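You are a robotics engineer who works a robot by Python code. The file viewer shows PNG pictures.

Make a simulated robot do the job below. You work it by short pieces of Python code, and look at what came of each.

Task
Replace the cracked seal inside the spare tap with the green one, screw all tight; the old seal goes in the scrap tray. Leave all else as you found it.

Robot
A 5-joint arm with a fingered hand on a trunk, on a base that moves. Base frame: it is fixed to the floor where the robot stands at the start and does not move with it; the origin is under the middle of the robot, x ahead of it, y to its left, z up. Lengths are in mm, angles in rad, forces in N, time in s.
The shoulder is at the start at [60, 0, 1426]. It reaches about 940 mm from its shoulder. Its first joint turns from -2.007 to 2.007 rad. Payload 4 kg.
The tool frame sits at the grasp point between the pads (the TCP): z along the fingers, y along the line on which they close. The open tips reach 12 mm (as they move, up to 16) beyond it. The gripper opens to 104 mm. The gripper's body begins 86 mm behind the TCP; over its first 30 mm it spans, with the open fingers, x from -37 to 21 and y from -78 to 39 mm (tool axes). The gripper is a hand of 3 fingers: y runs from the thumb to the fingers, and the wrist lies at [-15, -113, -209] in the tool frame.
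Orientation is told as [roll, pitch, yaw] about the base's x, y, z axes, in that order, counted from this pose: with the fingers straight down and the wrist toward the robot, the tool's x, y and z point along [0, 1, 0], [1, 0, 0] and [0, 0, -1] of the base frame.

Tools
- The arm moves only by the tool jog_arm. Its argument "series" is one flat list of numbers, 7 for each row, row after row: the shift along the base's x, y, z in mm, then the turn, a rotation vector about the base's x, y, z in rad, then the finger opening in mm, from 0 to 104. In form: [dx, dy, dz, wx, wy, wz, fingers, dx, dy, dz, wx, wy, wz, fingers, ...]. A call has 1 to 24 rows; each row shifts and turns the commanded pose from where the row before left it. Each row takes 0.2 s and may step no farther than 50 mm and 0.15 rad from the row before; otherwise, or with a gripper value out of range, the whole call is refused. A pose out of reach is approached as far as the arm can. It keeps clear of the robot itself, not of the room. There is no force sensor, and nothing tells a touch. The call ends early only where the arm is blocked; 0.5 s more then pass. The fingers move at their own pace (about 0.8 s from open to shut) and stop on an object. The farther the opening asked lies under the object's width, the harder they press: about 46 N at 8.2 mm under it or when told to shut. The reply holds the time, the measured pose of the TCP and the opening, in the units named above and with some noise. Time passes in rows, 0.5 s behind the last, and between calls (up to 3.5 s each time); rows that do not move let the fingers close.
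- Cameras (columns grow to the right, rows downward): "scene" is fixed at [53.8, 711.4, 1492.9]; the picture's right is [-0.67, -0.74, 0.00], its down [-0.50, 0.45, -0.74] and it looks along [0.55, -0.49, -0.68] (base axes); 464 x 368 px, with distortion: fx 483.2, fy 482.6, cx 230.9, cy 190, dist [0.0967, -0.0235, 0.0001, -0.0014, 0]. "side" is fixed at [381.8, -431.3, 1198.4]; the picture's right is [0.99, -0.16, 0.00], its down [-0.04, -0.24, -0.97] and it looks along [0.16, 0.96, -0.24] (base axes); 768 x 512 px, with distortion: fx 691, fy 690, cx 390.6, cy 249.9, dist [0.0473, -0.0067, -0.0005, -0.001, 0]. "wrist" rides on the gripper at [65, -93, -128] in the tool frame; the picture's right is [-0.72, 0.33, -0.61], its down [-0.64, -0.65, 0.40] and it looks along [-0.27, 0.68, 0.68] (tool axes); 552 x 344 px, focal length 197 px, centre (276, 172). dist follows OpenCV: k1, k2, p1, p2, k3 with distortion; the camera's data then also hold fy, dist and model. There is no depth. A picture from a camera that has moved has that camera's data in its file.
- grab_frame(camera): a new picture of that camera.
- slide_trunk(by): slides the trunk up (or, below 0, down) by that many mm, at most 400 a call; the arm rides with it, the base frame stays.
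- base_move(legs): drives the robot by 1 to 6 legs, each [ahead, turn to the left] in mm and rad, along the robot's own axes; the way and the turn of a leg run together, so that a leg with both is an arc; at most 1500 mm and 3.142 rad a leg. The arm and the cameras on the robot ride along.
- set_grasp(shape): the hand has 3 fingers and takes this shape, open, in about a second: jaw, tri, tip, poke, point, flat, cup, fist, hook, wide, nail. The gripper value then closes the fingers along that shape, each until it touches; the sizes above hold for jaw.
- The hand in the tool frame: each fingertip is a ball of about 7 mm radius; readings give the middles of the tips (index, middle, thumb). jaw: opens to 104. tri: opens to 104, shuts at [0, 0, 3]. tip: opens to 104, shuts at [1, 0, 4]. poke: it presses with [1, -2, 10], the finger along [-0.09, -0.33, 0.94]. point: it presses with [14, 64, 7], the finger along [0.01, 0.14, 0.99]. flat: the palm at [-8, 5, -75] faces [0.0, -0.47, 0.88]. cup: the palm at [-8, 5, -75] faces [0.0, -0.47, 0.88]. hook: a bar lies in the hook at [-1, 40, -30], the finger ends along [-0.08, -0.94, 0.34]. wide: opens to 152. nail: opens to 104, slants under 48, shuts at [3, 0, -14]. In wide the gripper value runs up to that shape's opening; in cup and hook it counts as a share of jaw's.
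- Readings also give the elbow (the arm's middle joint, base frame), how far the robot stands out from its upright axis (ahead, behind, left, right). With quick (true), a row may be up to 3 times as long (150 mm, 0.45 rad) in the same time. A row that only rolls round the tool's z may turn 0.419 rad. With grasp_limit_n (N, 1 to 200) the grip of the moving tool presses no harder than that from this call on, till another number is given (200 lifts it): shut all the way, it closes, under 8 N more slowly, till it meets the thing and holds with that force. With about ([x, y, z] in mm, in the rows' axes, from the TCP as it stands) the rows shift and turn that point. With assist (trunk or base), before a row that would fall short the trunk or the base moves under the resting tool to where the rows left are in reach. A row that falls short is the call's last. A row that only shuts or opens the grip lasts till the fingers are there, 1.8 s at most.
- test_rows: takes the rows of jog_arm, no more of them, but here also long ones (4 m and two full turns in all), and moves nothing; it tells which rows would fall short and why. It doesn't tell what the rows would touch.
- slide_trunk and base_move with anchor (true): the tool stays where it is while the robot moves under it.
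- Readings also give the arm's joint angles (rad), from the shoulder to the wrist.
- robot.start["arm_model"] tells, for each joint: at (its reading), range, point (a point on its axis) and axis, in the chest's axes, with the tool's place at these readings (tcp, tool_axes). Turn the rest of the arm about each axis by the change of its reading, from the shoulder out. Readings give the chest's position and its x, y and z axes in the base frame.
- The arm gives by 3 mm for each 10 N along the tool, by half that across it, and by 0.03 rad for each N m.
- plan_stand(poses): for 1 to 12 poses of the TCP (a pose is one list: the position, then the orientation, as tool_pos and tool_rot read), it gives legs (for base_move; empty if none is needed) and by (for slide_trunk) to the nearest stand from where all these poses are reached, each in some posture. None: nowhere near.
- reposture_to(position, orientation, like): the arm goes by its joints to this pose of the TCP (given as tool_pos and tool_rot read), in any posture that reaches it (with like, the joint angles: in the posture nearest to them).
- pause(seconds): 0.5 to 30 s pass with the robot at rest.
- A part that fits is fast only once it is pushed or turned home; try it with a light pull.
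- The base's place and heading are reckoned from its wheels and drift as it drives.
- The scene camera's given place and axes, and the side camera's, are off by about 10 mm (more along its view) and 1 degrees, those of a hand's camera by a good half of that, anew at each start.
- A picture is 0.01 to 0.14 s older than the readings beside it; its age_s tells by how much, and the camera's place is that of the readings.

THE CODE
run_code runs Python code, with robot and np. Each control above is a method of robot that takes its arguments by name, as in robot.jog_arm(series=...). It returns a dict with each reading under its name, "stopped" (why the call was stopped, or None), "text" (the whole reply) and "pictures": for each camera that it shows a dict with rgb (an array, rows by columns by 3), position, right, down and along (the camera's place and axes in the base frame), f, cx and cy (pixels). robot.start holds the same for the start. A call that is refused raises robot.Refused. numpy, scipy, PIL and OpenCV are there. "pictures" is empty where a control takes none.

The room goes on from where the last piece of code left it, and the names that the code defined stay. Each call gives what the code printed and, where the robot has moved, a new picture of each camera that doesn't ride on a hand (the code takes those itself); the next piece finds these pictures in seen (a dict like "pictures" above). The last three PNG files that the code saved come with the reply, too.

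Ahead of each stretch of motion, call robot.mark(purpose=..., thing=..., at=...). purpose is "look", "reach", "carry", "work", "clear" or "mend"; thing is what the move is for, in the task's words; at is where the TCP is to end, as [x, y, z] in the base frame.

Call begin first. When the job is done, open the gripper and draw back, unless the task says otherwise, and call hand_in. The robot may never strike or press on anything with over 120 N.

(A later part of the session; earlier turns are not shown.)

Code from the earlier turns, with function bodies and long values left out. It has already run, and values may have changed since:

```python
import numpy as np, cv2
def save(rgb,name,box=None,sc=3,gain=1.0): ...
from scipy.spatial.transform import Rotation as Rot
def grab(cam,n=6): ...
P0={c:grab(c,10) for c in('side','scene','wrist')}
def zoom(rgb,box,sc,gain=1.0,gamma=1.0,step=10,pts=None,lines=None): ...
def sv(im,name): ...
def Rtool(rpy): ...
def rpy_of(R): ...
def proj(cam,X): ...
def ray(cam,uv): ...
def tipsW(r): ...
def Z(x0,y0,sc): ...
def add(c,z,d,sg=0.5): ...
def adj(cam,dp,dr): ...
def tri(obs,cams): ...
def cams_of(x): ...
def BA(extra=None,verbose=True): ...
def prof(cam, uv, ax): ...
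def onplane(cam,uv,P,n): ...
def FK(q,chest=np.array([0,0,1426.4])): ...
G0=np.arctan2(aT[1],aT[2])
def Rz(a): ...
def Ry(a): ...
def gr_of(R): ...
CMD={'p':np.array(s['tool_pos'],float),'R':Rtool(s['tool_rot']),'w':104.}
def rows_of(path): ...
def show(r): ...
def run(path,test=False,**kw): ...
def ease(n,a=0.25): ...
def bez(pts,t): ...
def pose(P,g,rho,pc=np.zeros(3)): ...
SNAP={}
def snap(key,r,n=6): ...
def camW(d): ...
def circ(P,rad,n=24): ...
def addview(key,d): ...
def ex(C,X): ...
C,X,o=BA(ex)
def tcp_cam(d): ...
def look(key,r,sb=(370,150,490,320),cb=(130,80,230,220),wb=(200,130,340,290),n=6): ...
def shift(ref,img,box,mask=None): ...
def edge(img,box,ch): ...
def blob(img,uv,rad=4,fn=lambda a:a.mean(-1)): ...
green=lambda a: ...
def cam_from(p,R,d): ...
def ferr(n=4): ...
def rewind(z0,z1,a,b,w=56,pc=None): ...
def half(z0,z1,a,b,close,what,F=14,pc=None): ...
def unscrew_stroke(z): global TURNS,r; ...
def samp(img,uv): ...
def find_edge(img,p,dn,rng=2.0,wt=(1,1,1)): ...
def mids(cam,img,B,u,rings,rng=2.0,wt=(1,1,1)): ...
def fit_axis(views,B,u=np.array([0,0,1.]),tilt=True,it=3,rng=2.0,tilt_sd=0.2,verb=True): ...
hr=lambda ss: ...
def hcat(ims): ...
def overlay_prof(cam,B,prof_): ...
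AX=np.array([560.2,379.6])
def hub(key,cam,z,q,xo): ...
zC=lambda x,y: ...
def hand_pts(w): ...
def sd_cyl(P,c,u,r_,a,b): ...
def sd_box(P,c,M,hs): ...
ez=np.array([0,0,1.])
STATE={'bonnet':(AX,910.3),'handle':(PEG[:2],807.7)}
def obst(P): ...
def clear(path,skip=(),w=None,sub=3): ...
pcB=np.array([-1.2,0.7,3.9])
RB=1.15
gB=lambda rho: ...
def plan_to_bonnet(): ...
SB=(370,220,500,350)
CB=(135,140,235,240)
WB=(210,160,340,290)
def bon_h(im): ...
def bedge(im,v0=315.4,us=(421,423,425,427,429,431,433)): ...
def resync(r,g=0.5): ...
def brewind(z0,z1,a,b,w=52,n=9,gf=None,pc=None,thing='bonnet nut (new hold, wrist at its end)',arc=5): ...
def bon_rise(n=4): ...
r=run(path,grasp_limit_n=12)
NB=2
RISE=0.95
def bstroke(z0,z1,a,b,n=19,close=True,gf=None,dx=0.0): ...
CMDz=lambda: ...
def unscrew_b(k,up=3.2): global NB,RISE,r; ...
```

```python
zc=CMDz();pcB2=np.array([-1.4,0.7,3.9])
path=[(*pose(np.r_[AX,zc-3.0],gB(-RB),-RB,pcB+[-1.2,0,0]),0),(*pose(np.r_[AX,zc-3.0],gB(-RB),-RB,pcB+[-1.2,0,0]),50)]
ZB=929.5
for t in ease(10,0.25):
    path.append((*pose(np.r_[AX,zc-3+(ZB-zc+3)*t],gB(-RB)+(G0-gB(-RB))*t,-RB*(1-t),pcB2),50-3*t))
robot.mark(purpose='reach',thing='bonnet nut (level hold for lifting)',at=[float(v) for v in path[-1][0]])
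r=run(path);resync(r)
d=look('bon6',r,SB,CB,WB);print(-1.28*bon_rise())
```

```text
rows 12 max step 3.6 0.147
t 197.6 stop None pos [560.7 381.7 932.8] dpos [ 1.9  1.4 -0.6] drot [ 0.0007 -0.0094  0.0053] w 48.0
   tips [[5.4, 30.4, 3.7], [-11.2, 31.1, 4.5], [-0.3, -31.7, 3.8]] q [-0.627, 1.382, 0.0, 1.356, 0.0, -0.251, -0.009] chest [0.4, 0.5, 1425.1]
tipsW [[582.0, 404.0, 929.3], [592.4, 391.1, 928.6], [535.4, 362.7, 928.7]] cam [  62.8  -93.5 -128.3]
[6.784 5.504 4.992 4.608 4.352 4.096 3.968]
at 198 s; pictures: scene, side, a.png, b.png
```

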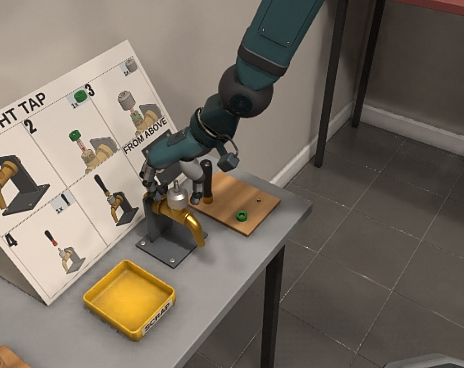

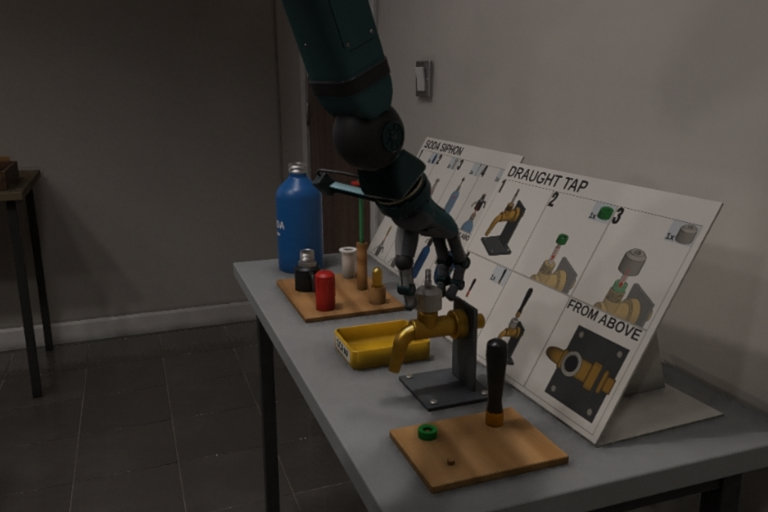

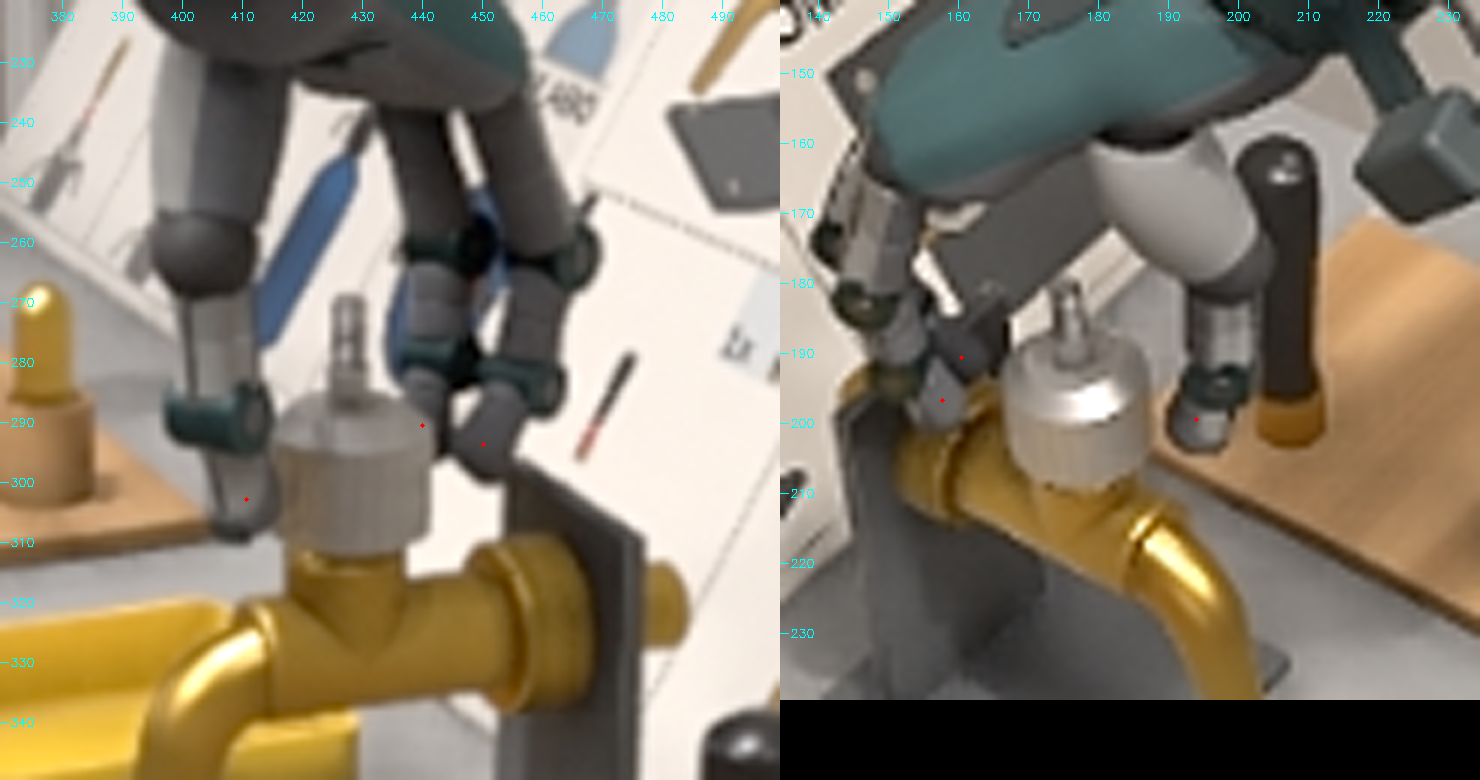

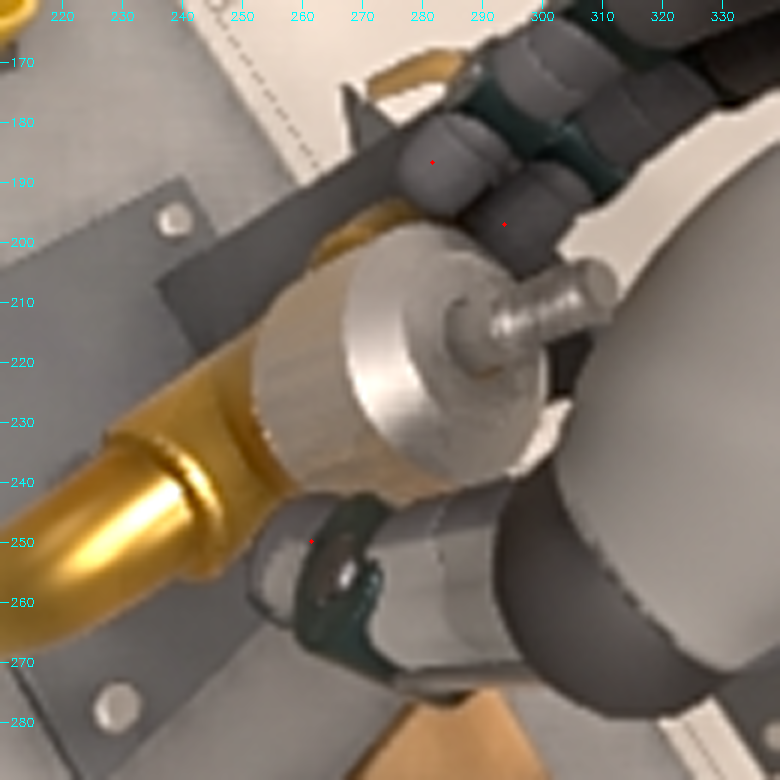

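```python
def resyncR(r,g=0.6):
    dr=Rot.from_matrix(Rtool(r['tool_rot'])@CMD['R'].T).as_rotvec();CMD['R']=Rot.from_rotvec(g*dr).as_matrix()@CMD['R']
resyncR(r,0.5)
PBl=np.r_[AX,ZB];SP=X['spB'].copy()
robot.mark(purpose='carry',thing='bonnet nut (to its peg on the board)',at=[float(v) for v in pose(np.r_[SP[:2],822],G0,0,pcB2)[0]])
r=run([(*pose(PBl,G0,0,pcB2),47),(*pose(PBl,G0,0,pcB2),0)]+[(*pose(PBl+[0,0,z],G0,0,pcB2),0) for z in(1.5,4,6)],grasp_limit_n=14)
e=-1.28*bon_rise();print(e)
d=look('bon7',r,SB,CB,WB)
if np.nanmean(e)>8.5:
    r=run([(*pose(PBl+[0,0,6+54*t],G0,0,pcB2),0) for t in ease(8,0.3)])
    d=look('bon8',r,(370,190,500,350),(135,120,235,240),(180,160,340,300),n=10)
```

```text
rows 5 max step 2.5 0.005
t 199.9 stop None pos [558.2 379.2 939.7] dpos [-0.6 -1.1  0.3] drot [-0.0002 -0.0014  0.0003] w 27.1
   tips [[6.7, 19.8, 3.7], [-10.9, 20.4, 3.8], [0.1, -22.4, 3.0]] q [-0.627, 1.361, 0.0, 1.375, 0.0, -0.243, -0.002] chest [0.4, 0.5, 1425.1]
[11.648 11.776 11.648 11.264 11.008 10.752 10.624]
tipsW [[570.3, 396.3, 936.0], [581.1, 382.4, 935.9], [540.0, 366.1, 936.7]] cam [  64.7  -91.5 -127. ]
rows 8 max step 8.6 0.0
t 201.8 stop None pos [558.9 380.3 994.1] dpos [ 0.1 -0.   0.7] drot [-0.0008 -0.0006  0.0003] w 27.1
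   tips [[6.7, 19.8, 3.7], [-10.9, 20.4, 3.8], [0.1, -22.4, 3.0]] q [-0.627, 1.215, 0.0, 1.496, 0.0, -0.215, -0.002] chest [0.4, 0.5, 1425.1]
tipsW [[571.0, 397.4, 990.4], [581.8, 383.5, 990.3], [540.7, 367.2, 991.1]] cam [  64.9  -93.  -126.3]
at 202 s; pictures: scene, side, a.png, b.png
```

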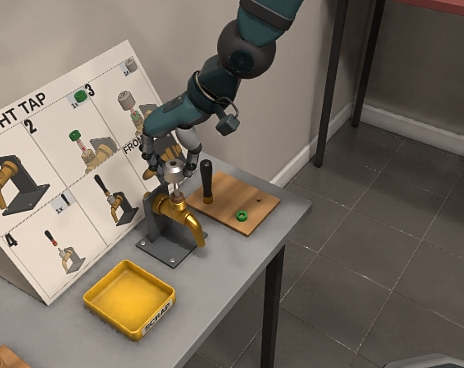

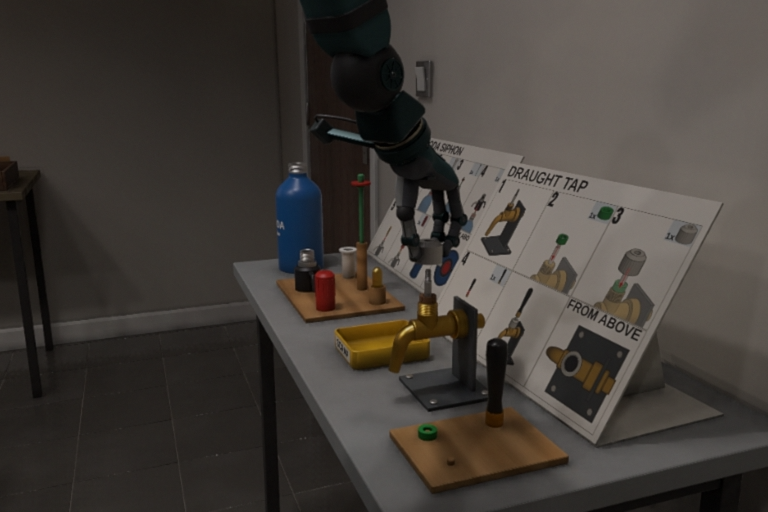

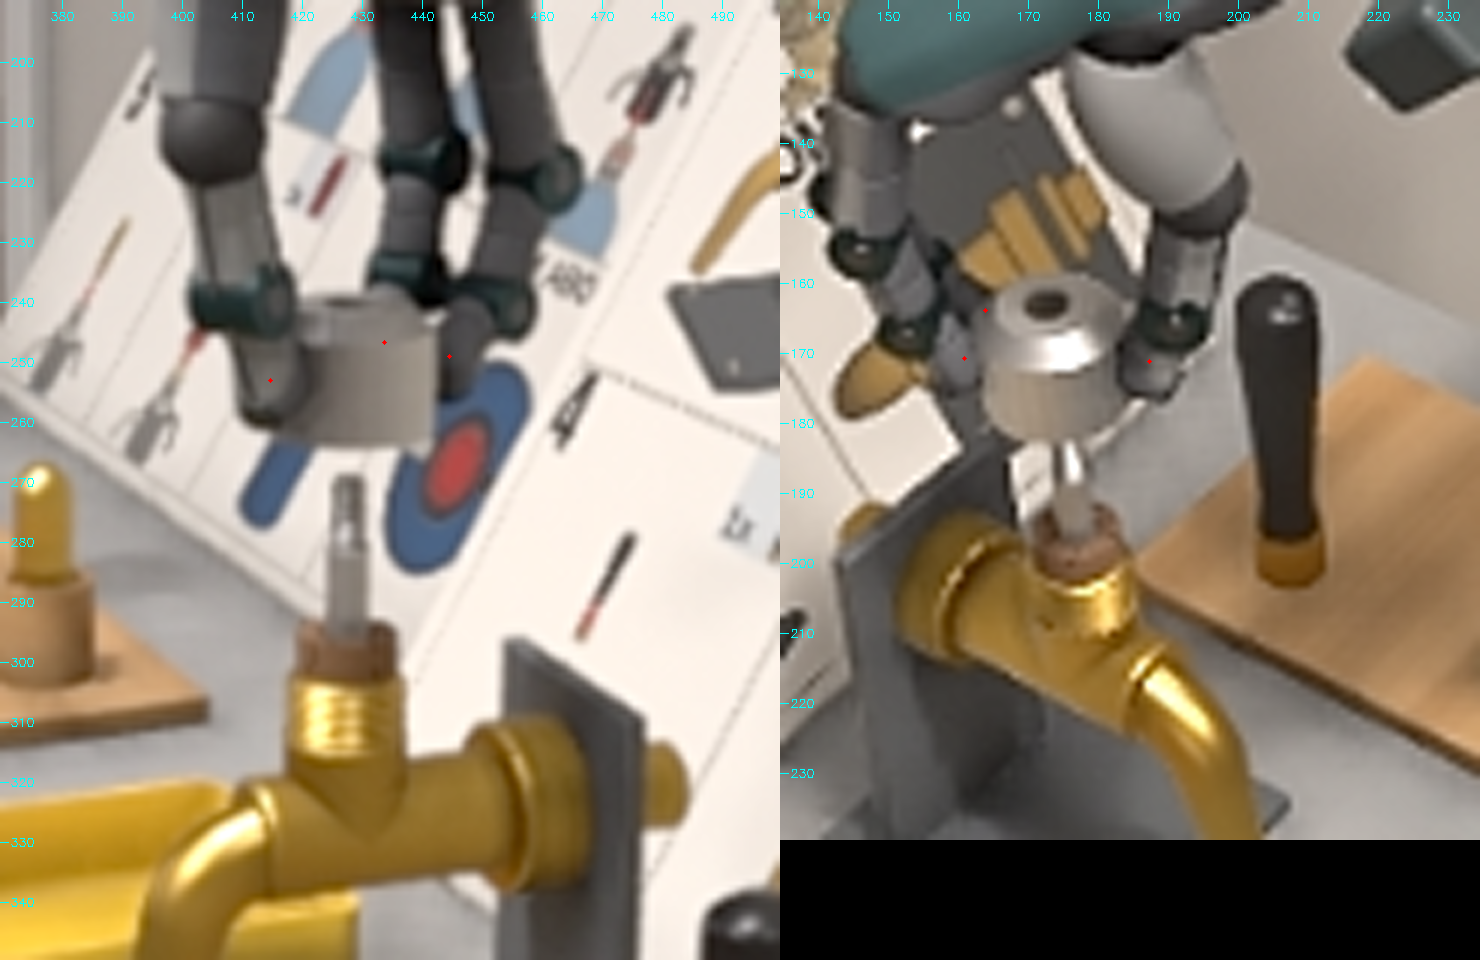

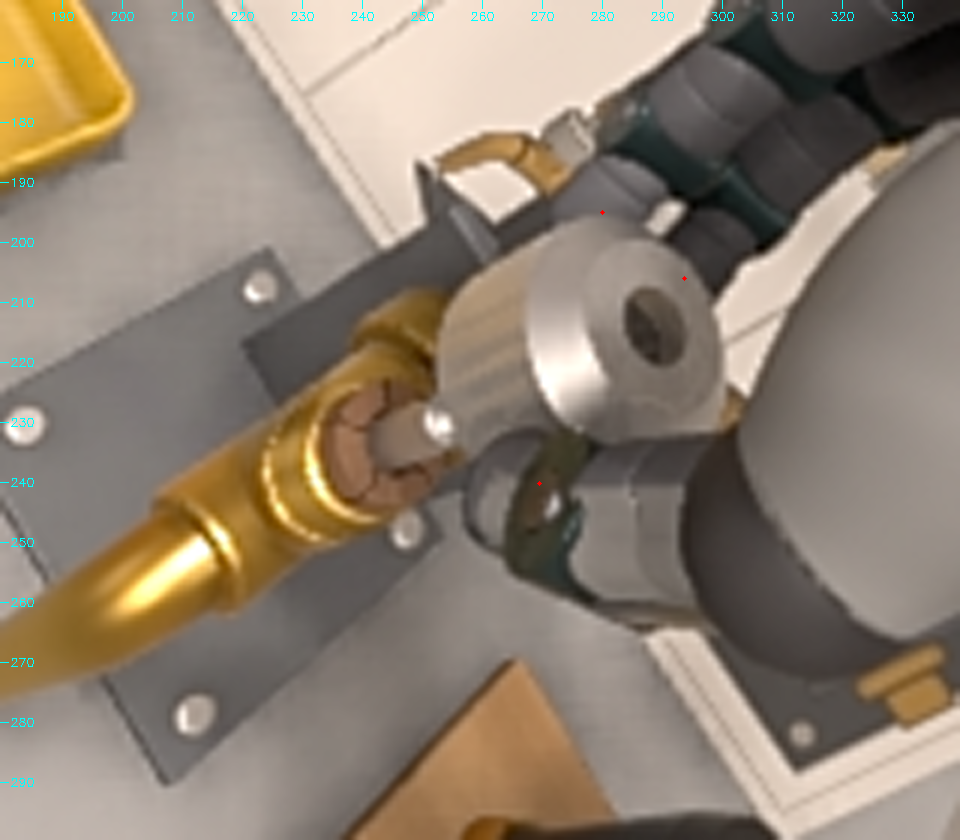

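```python
OLD=d
zo=Z(370,190,6)
for nm,(a,b,y) in dict(sealTop=(297,397,631),sealBot=(297,397,672),neckTop=(289,404,677)).items(): print(nm,prof(C['side'],zo(a,y),AX),prof(C['side'],zo(b,y),AX))
sv(zoom(d['side']['rgb'],(405,262,450,325),16,1.7,0.75,lines=overlay_prof(C['side'],AX,[(924.5,10.5),(932.5,10.5)])),'c.png')
STATE['bonnet']=None;STATE['neck']=932.5
Pa=PBl+[0,0,60];Pb=np.r_[SP[:2],821.3]
path=[(*pose(bez([Pa,Pa+[-5,-70,15],Pb+[-10,10,170],Pb+[0,0,70],Pb+[0,0,25],Pb],t),G0,0,pcB2),0) for t in ease(17,0.3)]
clear(path,w=29)
print([round(float(min(v.min() for k,v in obst(np.array([p+R@(pcB2+[0,0,z]) for z in(-12,0,14)])).items() if k!='board')-17.3),1) for p,R,w in path])
r=run(path)
d=look('bon9',r,(400,390,510,490),(215,150,300,235),(180,160,340,300))
```

```text
sealTop [-10.7 932.3] [ 10.3 932.7]
sealBot [-10.6 923.2] [ 10.5 923.6]
neckTop [-12.3 922.1] [ 12.  922.5]
{'stem': (20.5, 'idx', 1), 'pipe': (81.7, 'mid', 0), 'neck': (51.5, 'idx', 0), 'flange': (76.5, 'mid', 0), 'upright': (74.1, 'mid', 0), 'sign': (123.7, 'mid', 16), 'board': (6.3, 'mid', 16), 'handle': (42.7, 'idx', 10)}
[-6.0, 2.7, 19.4, 42.2, 67.1, 59.6, 56.1, 57.1, 62.3, 68.1, 71.9, 74.0, 74.9, 75.2, 75.2, 75.2, 75.2]
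rows 17 max step 28.1 0.038
t 205.5 stop None pos [545.1 194.9 826.5] dpos [-0.4 -0.8  1.3] drot [-0.0019 -0.0007  0.0015] w 27.4
   tips [[4.7, 20.2, 3.7], [-10.9, 20.4, 3.8], [1.1, -23.7, 2.3]] q [-0.354, 1.583, 0.0, 1.464, 0.0, -0.552, -0.003] chest [0.3, 0.4, 1425.1]
tipsW [[562.4, 206.3, 822.8], [568.0, 191.8, 822.7], [522.5, 187.7, 824.2]] cam [  64.4  -92.4 -125.8]
at 205 s; pictures: scene, side, c.png, a.png, b.png
```

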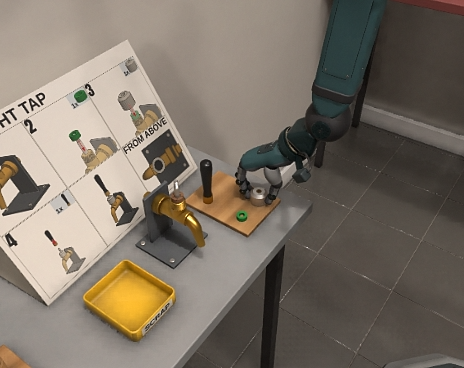

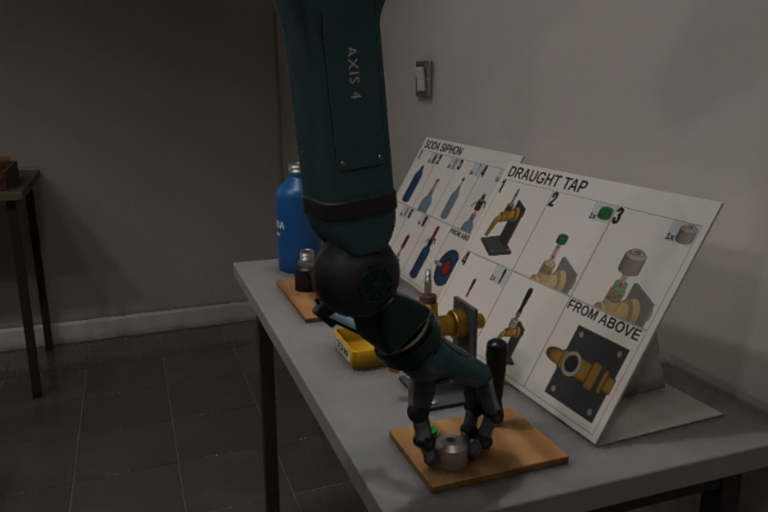

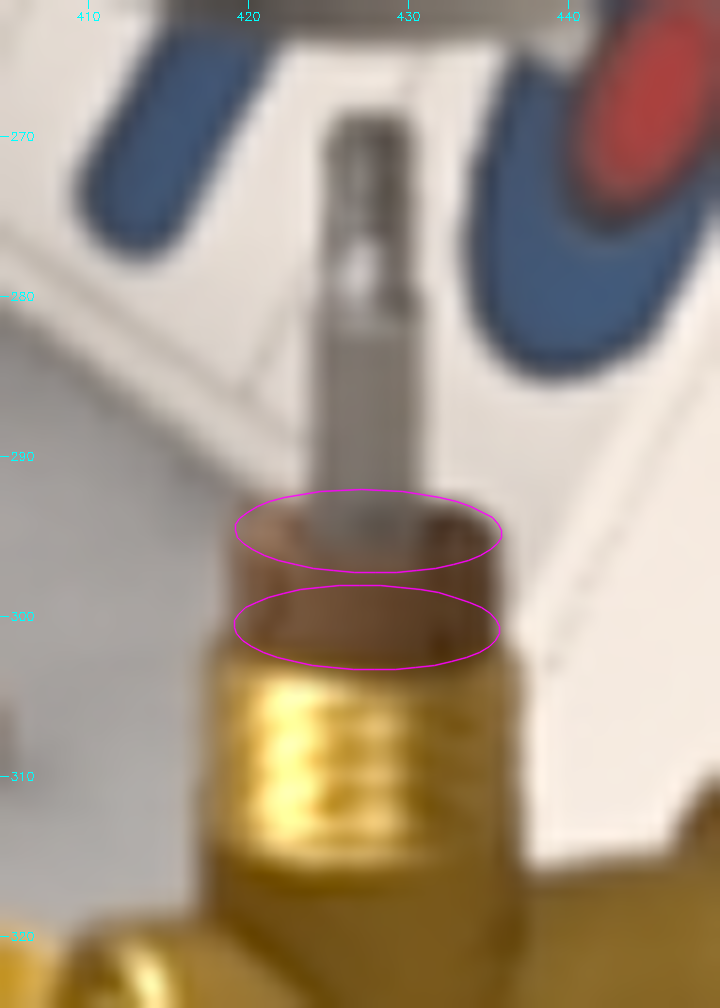

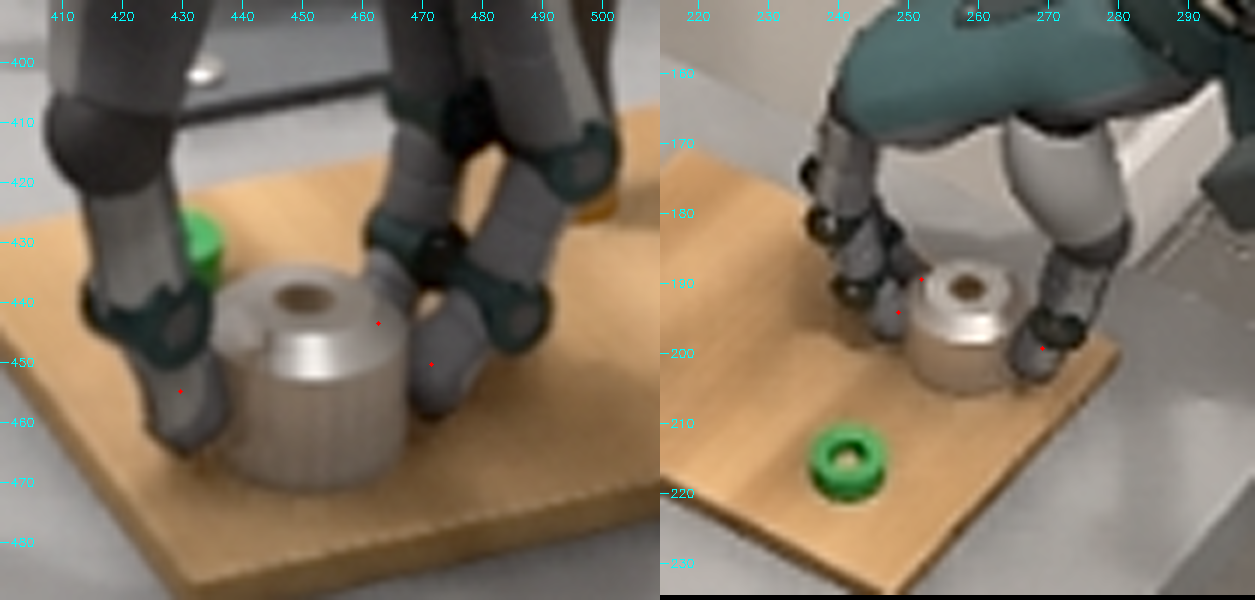

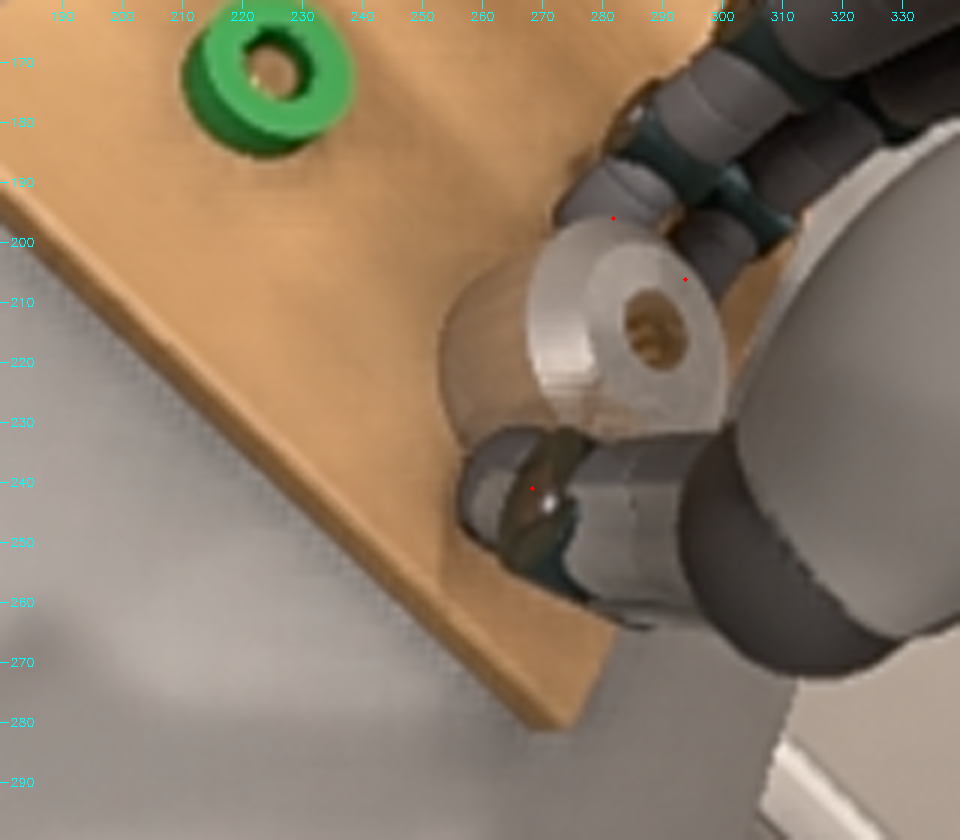

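```python
print('front edge for z=807.7:',proj(C['side'],circ(SP,17.3,90))[:,1].max())
t_=np.arange(466,477,0.5);print(np.round(samp(d['side']['rgb'],np.c_[0*t_+452,t_])[:,2]/samp(d['side']['rgb'],np.c_[0*t_+452,t_])[:,0],2))
PBset=Pb.copy();STATE['bonnet']=(SP[:2],807.7)
pcS=np.array([-1.3,1.0,3.8]);PS=np.r_[AX,930.3]
path=[(*pose(Pb,G0,0,pcB2),48)]
for t in ease(17,0.25):
    path.append((*pose(bez([Pb,Pb+[0,0,90],Pb+[-10,30,200],PS+[-3,-20,130],PS+[0,0,75],PS+[0,0,30],PS],t),G0,0,pcB2+(pcS-pcB2)*t),48-10*max(0,2*t-1)))
clear(path)
```

```text
front edge for z=807.7: 472.8837737528042
[0.67 0.67 0.67 0.67 0.67 0.66 0.65 0.64 0.62 0.58 0.53 0.49 0.46 0.45 0.44 0.44 0.44 0.44 0.44 0.43 0.42 0.42]
{'stem': (14.6, 'idx', 13), 'pipe': (20.9, 'mid', 17), 'neck': (6.4, 'idx', 17), 'flange': (15.6, 'mid', 17), 'upright': (20.2, 'mid', 17), 'sign': (118.2, 'mid', 0), 'board': (6.3, 'mid', 0), 'handle': (36.3, 'idx', 4), 'bonnet': (7.1, 'idx', 0)}
at 205 s; pictures: none, as the robot has not moved
```

```python
def dark(img,uv,rad): return blob(img,uv,rad,lambda a:-a[...,2])
for key,us,uc in(('bon9',Z(400,390,6)(305,298),Z(215,150,7)(307,288)),('bon8',Z(370,190,6)(343,301),Z(135,120,7)(1046-780,301))):
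    dd=SNAP[key];a=dark(dd['side']['rgb'],us,5) if key=='bon9' else us;b=dark(dd['scene']['rgb'],uc,3)
    Q=tri([('side',a),('scene',b)],C);print(key,a,b,np.round(Q,1),'rel TCP',np.round(Rtool(dd['r']['tool_rot']).T@(Q-dd['r']['tool_pos']),1))
sv(hcat([zoom(d['side']['rgb'],(425,425,480,480),14,1.7,0.75,lines=overlay_prof(C['side'],SP,[(807.7,17.3),(829.4,17.3),(835.7,11),(835.7,5)])),zoom(d['scene']['rgb'],(243,180,275,212),20,1.1,0.8,lines=overlay_prof(C['scene'],SP,[(807.7,17.3),(829.4,17.3),(835.7,11),(835.7,5)]))]),'a.png')
```

```text
bon9 [450.08606141 439.54015988] [258.49670505 190.66200283] [545.9 194.6 835.8] rel TCP [-0.6  0.6 -9.3]
bon8 (426.75, 239.75) [172.81396379 163.13180589] [ 558.8  380.8 1004. ] rel TCP [ 0.5  0.2 -9.9]
at 205 s; pictures: a.png
```

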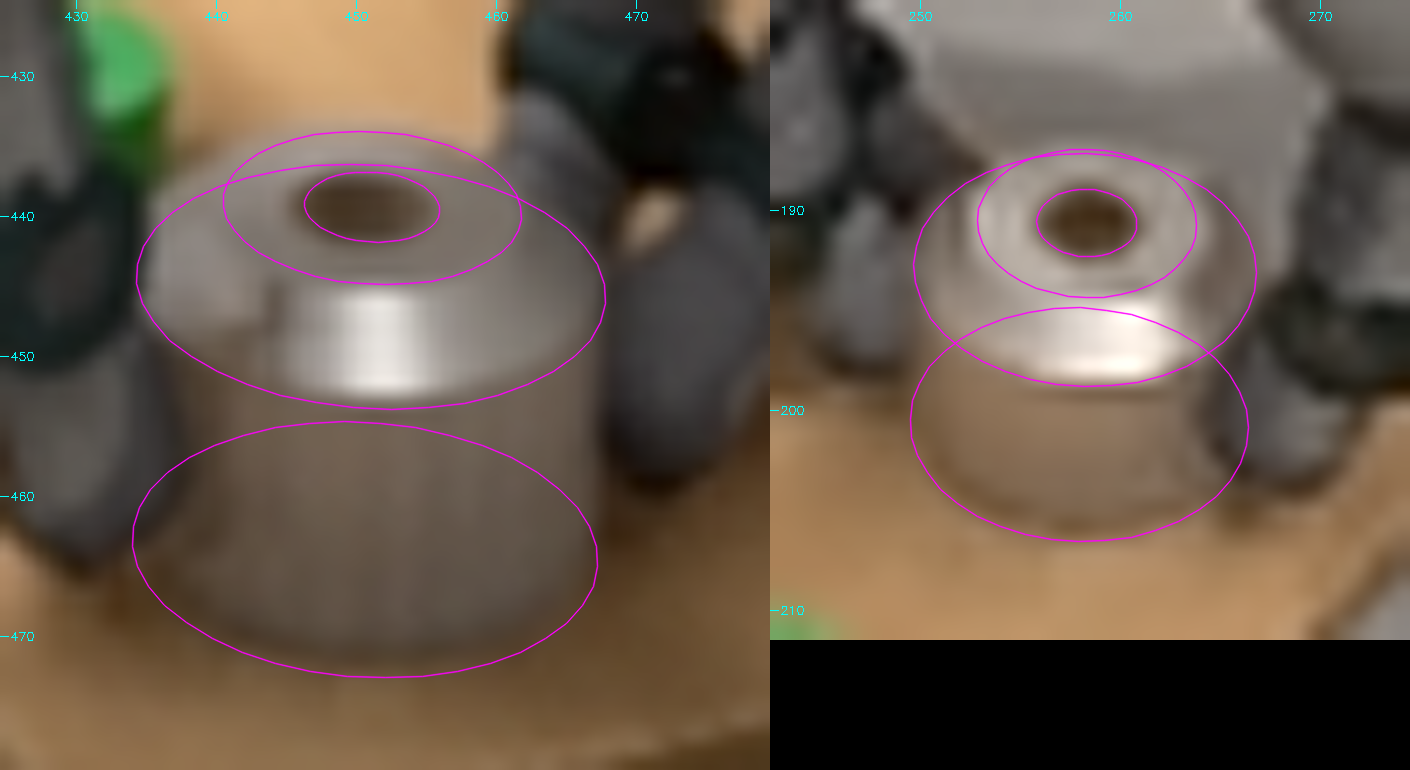

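```python
robot.mark(purpose='reach',thing='cracked seal',at=[float(v) for v in path[-1][0]])
r=run(path)
d=look('old0',r,SB,CB,WB,n=10)
```

```text
rows 18 max step 38.6 0.039
t 210.2 stop None pos [557.8 379.  934.8] dpos [-0.8 -1.1  0.7] drot [-0.0001  0.0036 -0.0025] w 39.1
   tips [[6.1, 26.4, 4.6], [-11.2, 26.9, 4.3], [0.4, -26.8, 3.1]] q [-0.627, 1.374, 0.0, 1.368, 0.0, -0.241, 0.002] chest [0.4, 0.4, 1425.1]
tipsW [[575.6, 399.4, 930.1], [586.2, 385.7, 930.4], [535.8, 363.6, 931.8]] cam [  64.1  -91.3 -126.5]
at 210 s; pictures: scene, side, a.png, b.png
```

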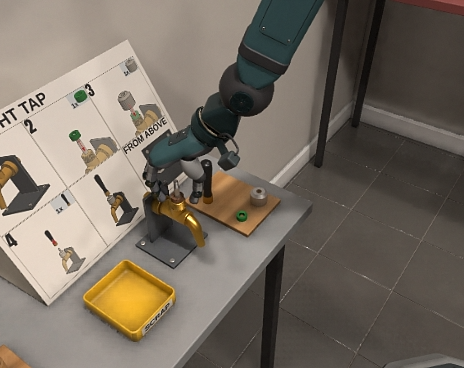

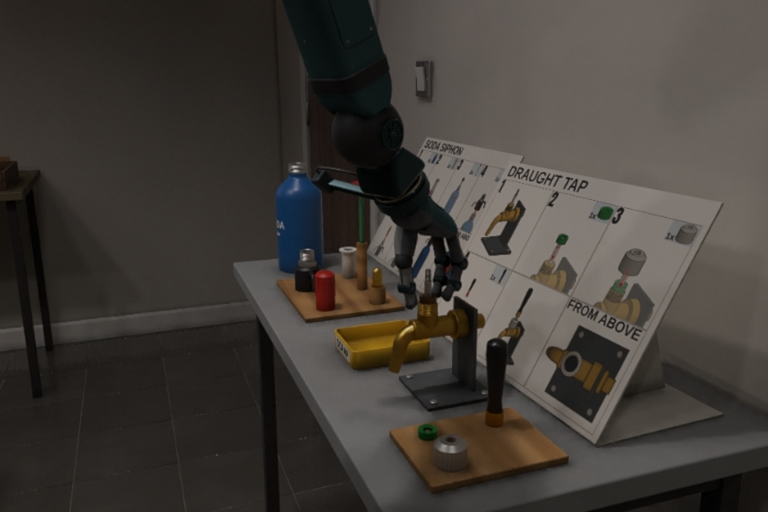

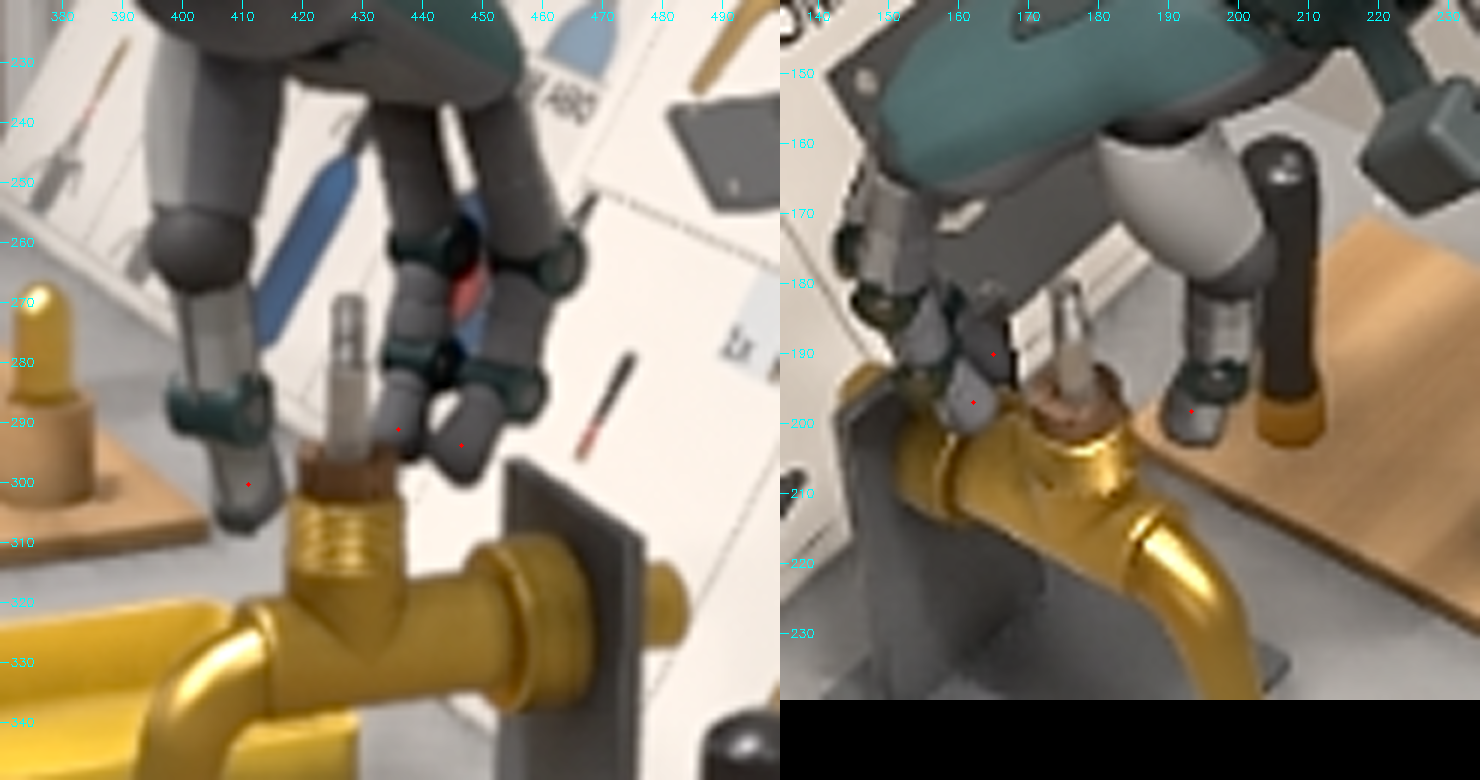

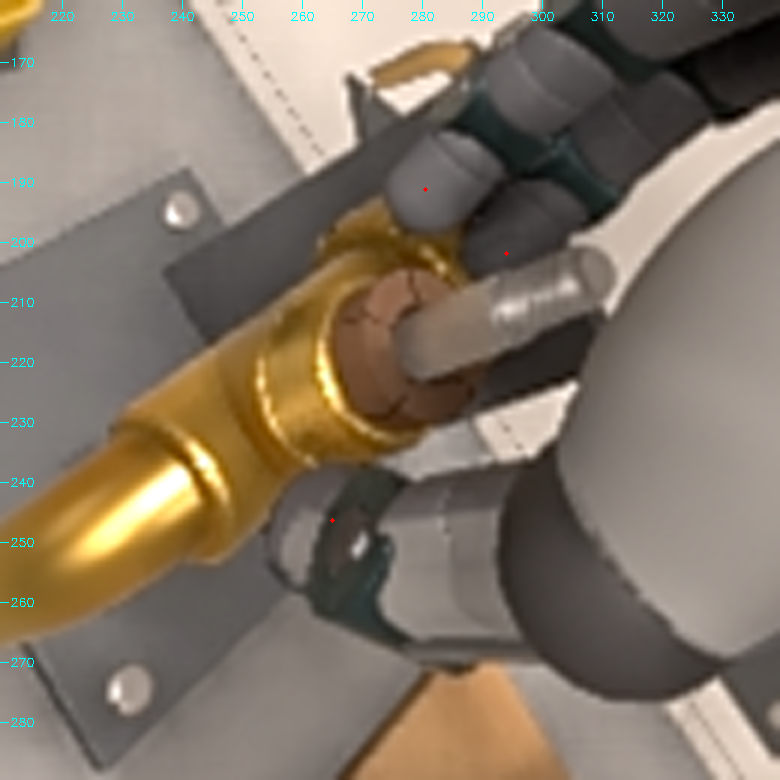

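```python
resync(r,0.5);CMD['p'][2]-=0.35
robot.mark(purpose='work',thing='cracked seal (pull off the stem)',at=[float(v) for v in pose(PS+[0,0,48],G0,0,pcS)[0]])
r=run([(*pose(PS,G0,0,pcS),39),(*pose(PS,G0,0,pcS),0)]+[(*pose(PS+[0,0,z],G0,0,pcS),0) for z in(1.5,3.5,6,8.5,10)],grasp_limit_n=16)
d=look('old1',r,SB,CB,WB)
```

```text
rows 7 max step 2.5 0.0
t 212.8 stop None pos [559.6 380.8 945.1] dpos [1.  0.7 1. ] drot [-0.0001  0.0036 -0.0025] w 13.5
   tips [[6.4, 13.6, 4.0], [-10.2, 14.0, 3.4], [0.8, -15.2, 2.8]] q [-0.627, 1.347, 0.0, 1.391, 0.0, -0.239, 0.002] chest [0.5, 0.7, 1425.1]
tipsW [[566.9, 393.9, 941.1], [576.9, 380.7, 941.6], [546.8, 372.6, 942.3]] cam [  64.5  -94.1 -127.1]
at 213 s; pictures: scene, side, a.png, b.png
```

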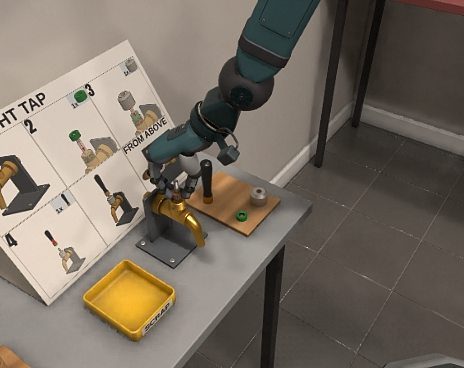

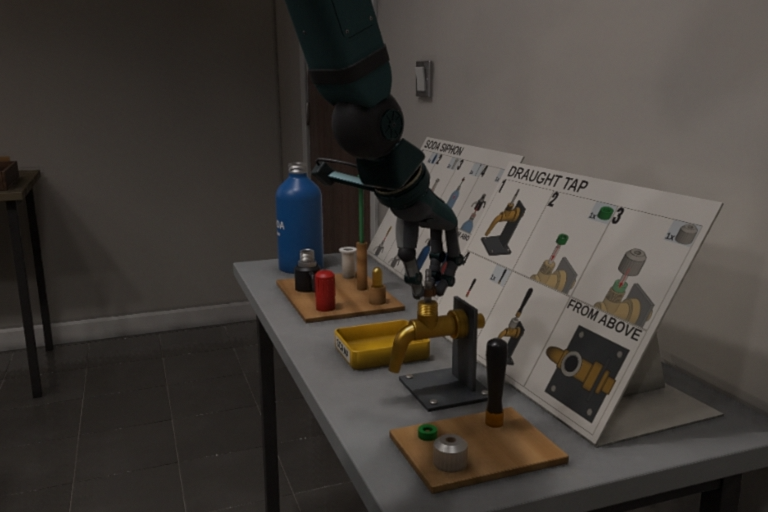

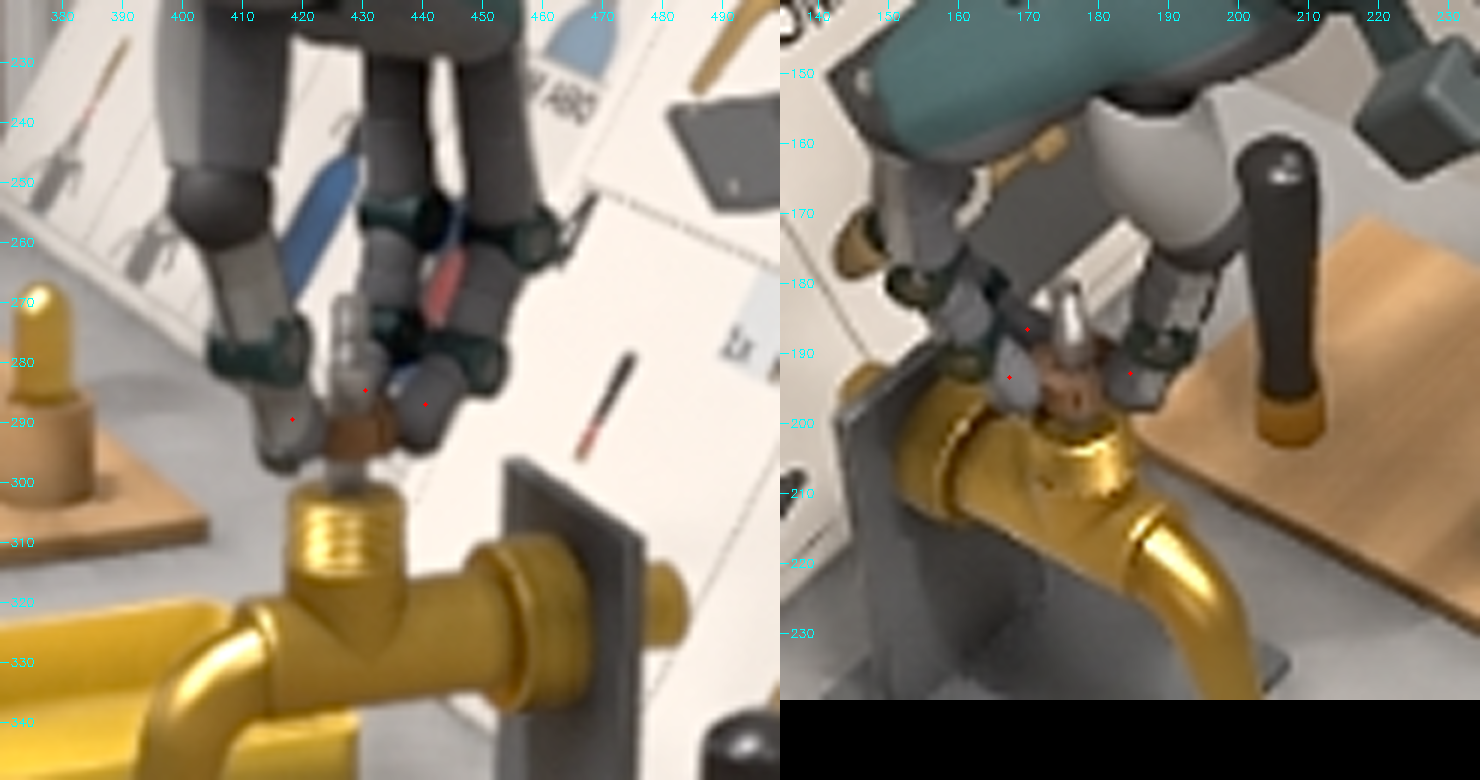

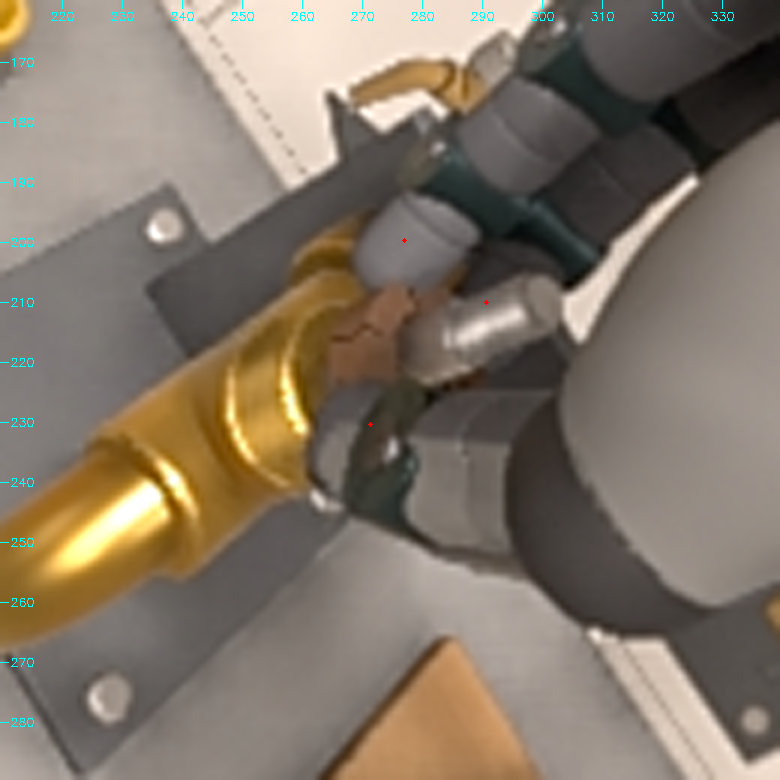

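```python
im=hcat([zoom(P0['scene']['rgb'],(75,250,185,348),7,1.0,0.9),zoom(P0['side']['rgb'],(325,305,440,380),7,1.6,0.8)]);sv(im,'a.png')
zb=Z(185,150,8);z0_=Z(0,30,3.5)
for nm,qs,qw in[('BR',(441,806),(330,672)),('FR',(610,920),(738,570)),('BL',(295,937),(395,1000))]:
    print(nm,np.round(tri([('scene',z0_(*qs)),('w1',zb(*qw))],C),1))
cs=[onplane(C['scene'],z0_(*q),np.array([0,0,826.]),ez) for q in[(441,806),(610,920),(470,1057),(295,937)]];print(np.round(cs));TR=np.mean(cs,0);print(TR)
Pa=PS+[0,0,10];Pu=PS+[0,0,50]
Pt=np.r_[TR[:2]+[-8,-10],811.5]
path=[(*pose(Pa+[0,0,z],G0,0,pcS),0) for z in(3,9,17,26,36)]
Pa2=Pa+[0,0,36]
path+=[(*pose(bez([Pa2,Pa2+[0,0,35],Pa2+[-15,70,30],Pt+[0,0,150],Pt+[0,0,40],Pt],t),G0,0,pcS),0) for t in ease(24,0.35)[8:]*1.0]
run(path,test=True)
```

```text
BR [586.2 484.9 825.2]
FR [472.5 463.  824.3]
BL [565.5 577.6 826.5]
[[585. 485. 826.]
 [472. 464. 826.]
 [457. 553. 826.]
 [565. 577. 826.]]
[519.76708572 519.77957303 826.        ]
rows 21 max step 54.0 0.077
every row is in reach
fingertips at the last pose, as now bent (base frame): [[515.0, 524.0, 812.0], [527.0, 512.0, 812.0], [500.0, 499.0, 813.0]]
at 213 s; pictures: scene, side, a.png
```

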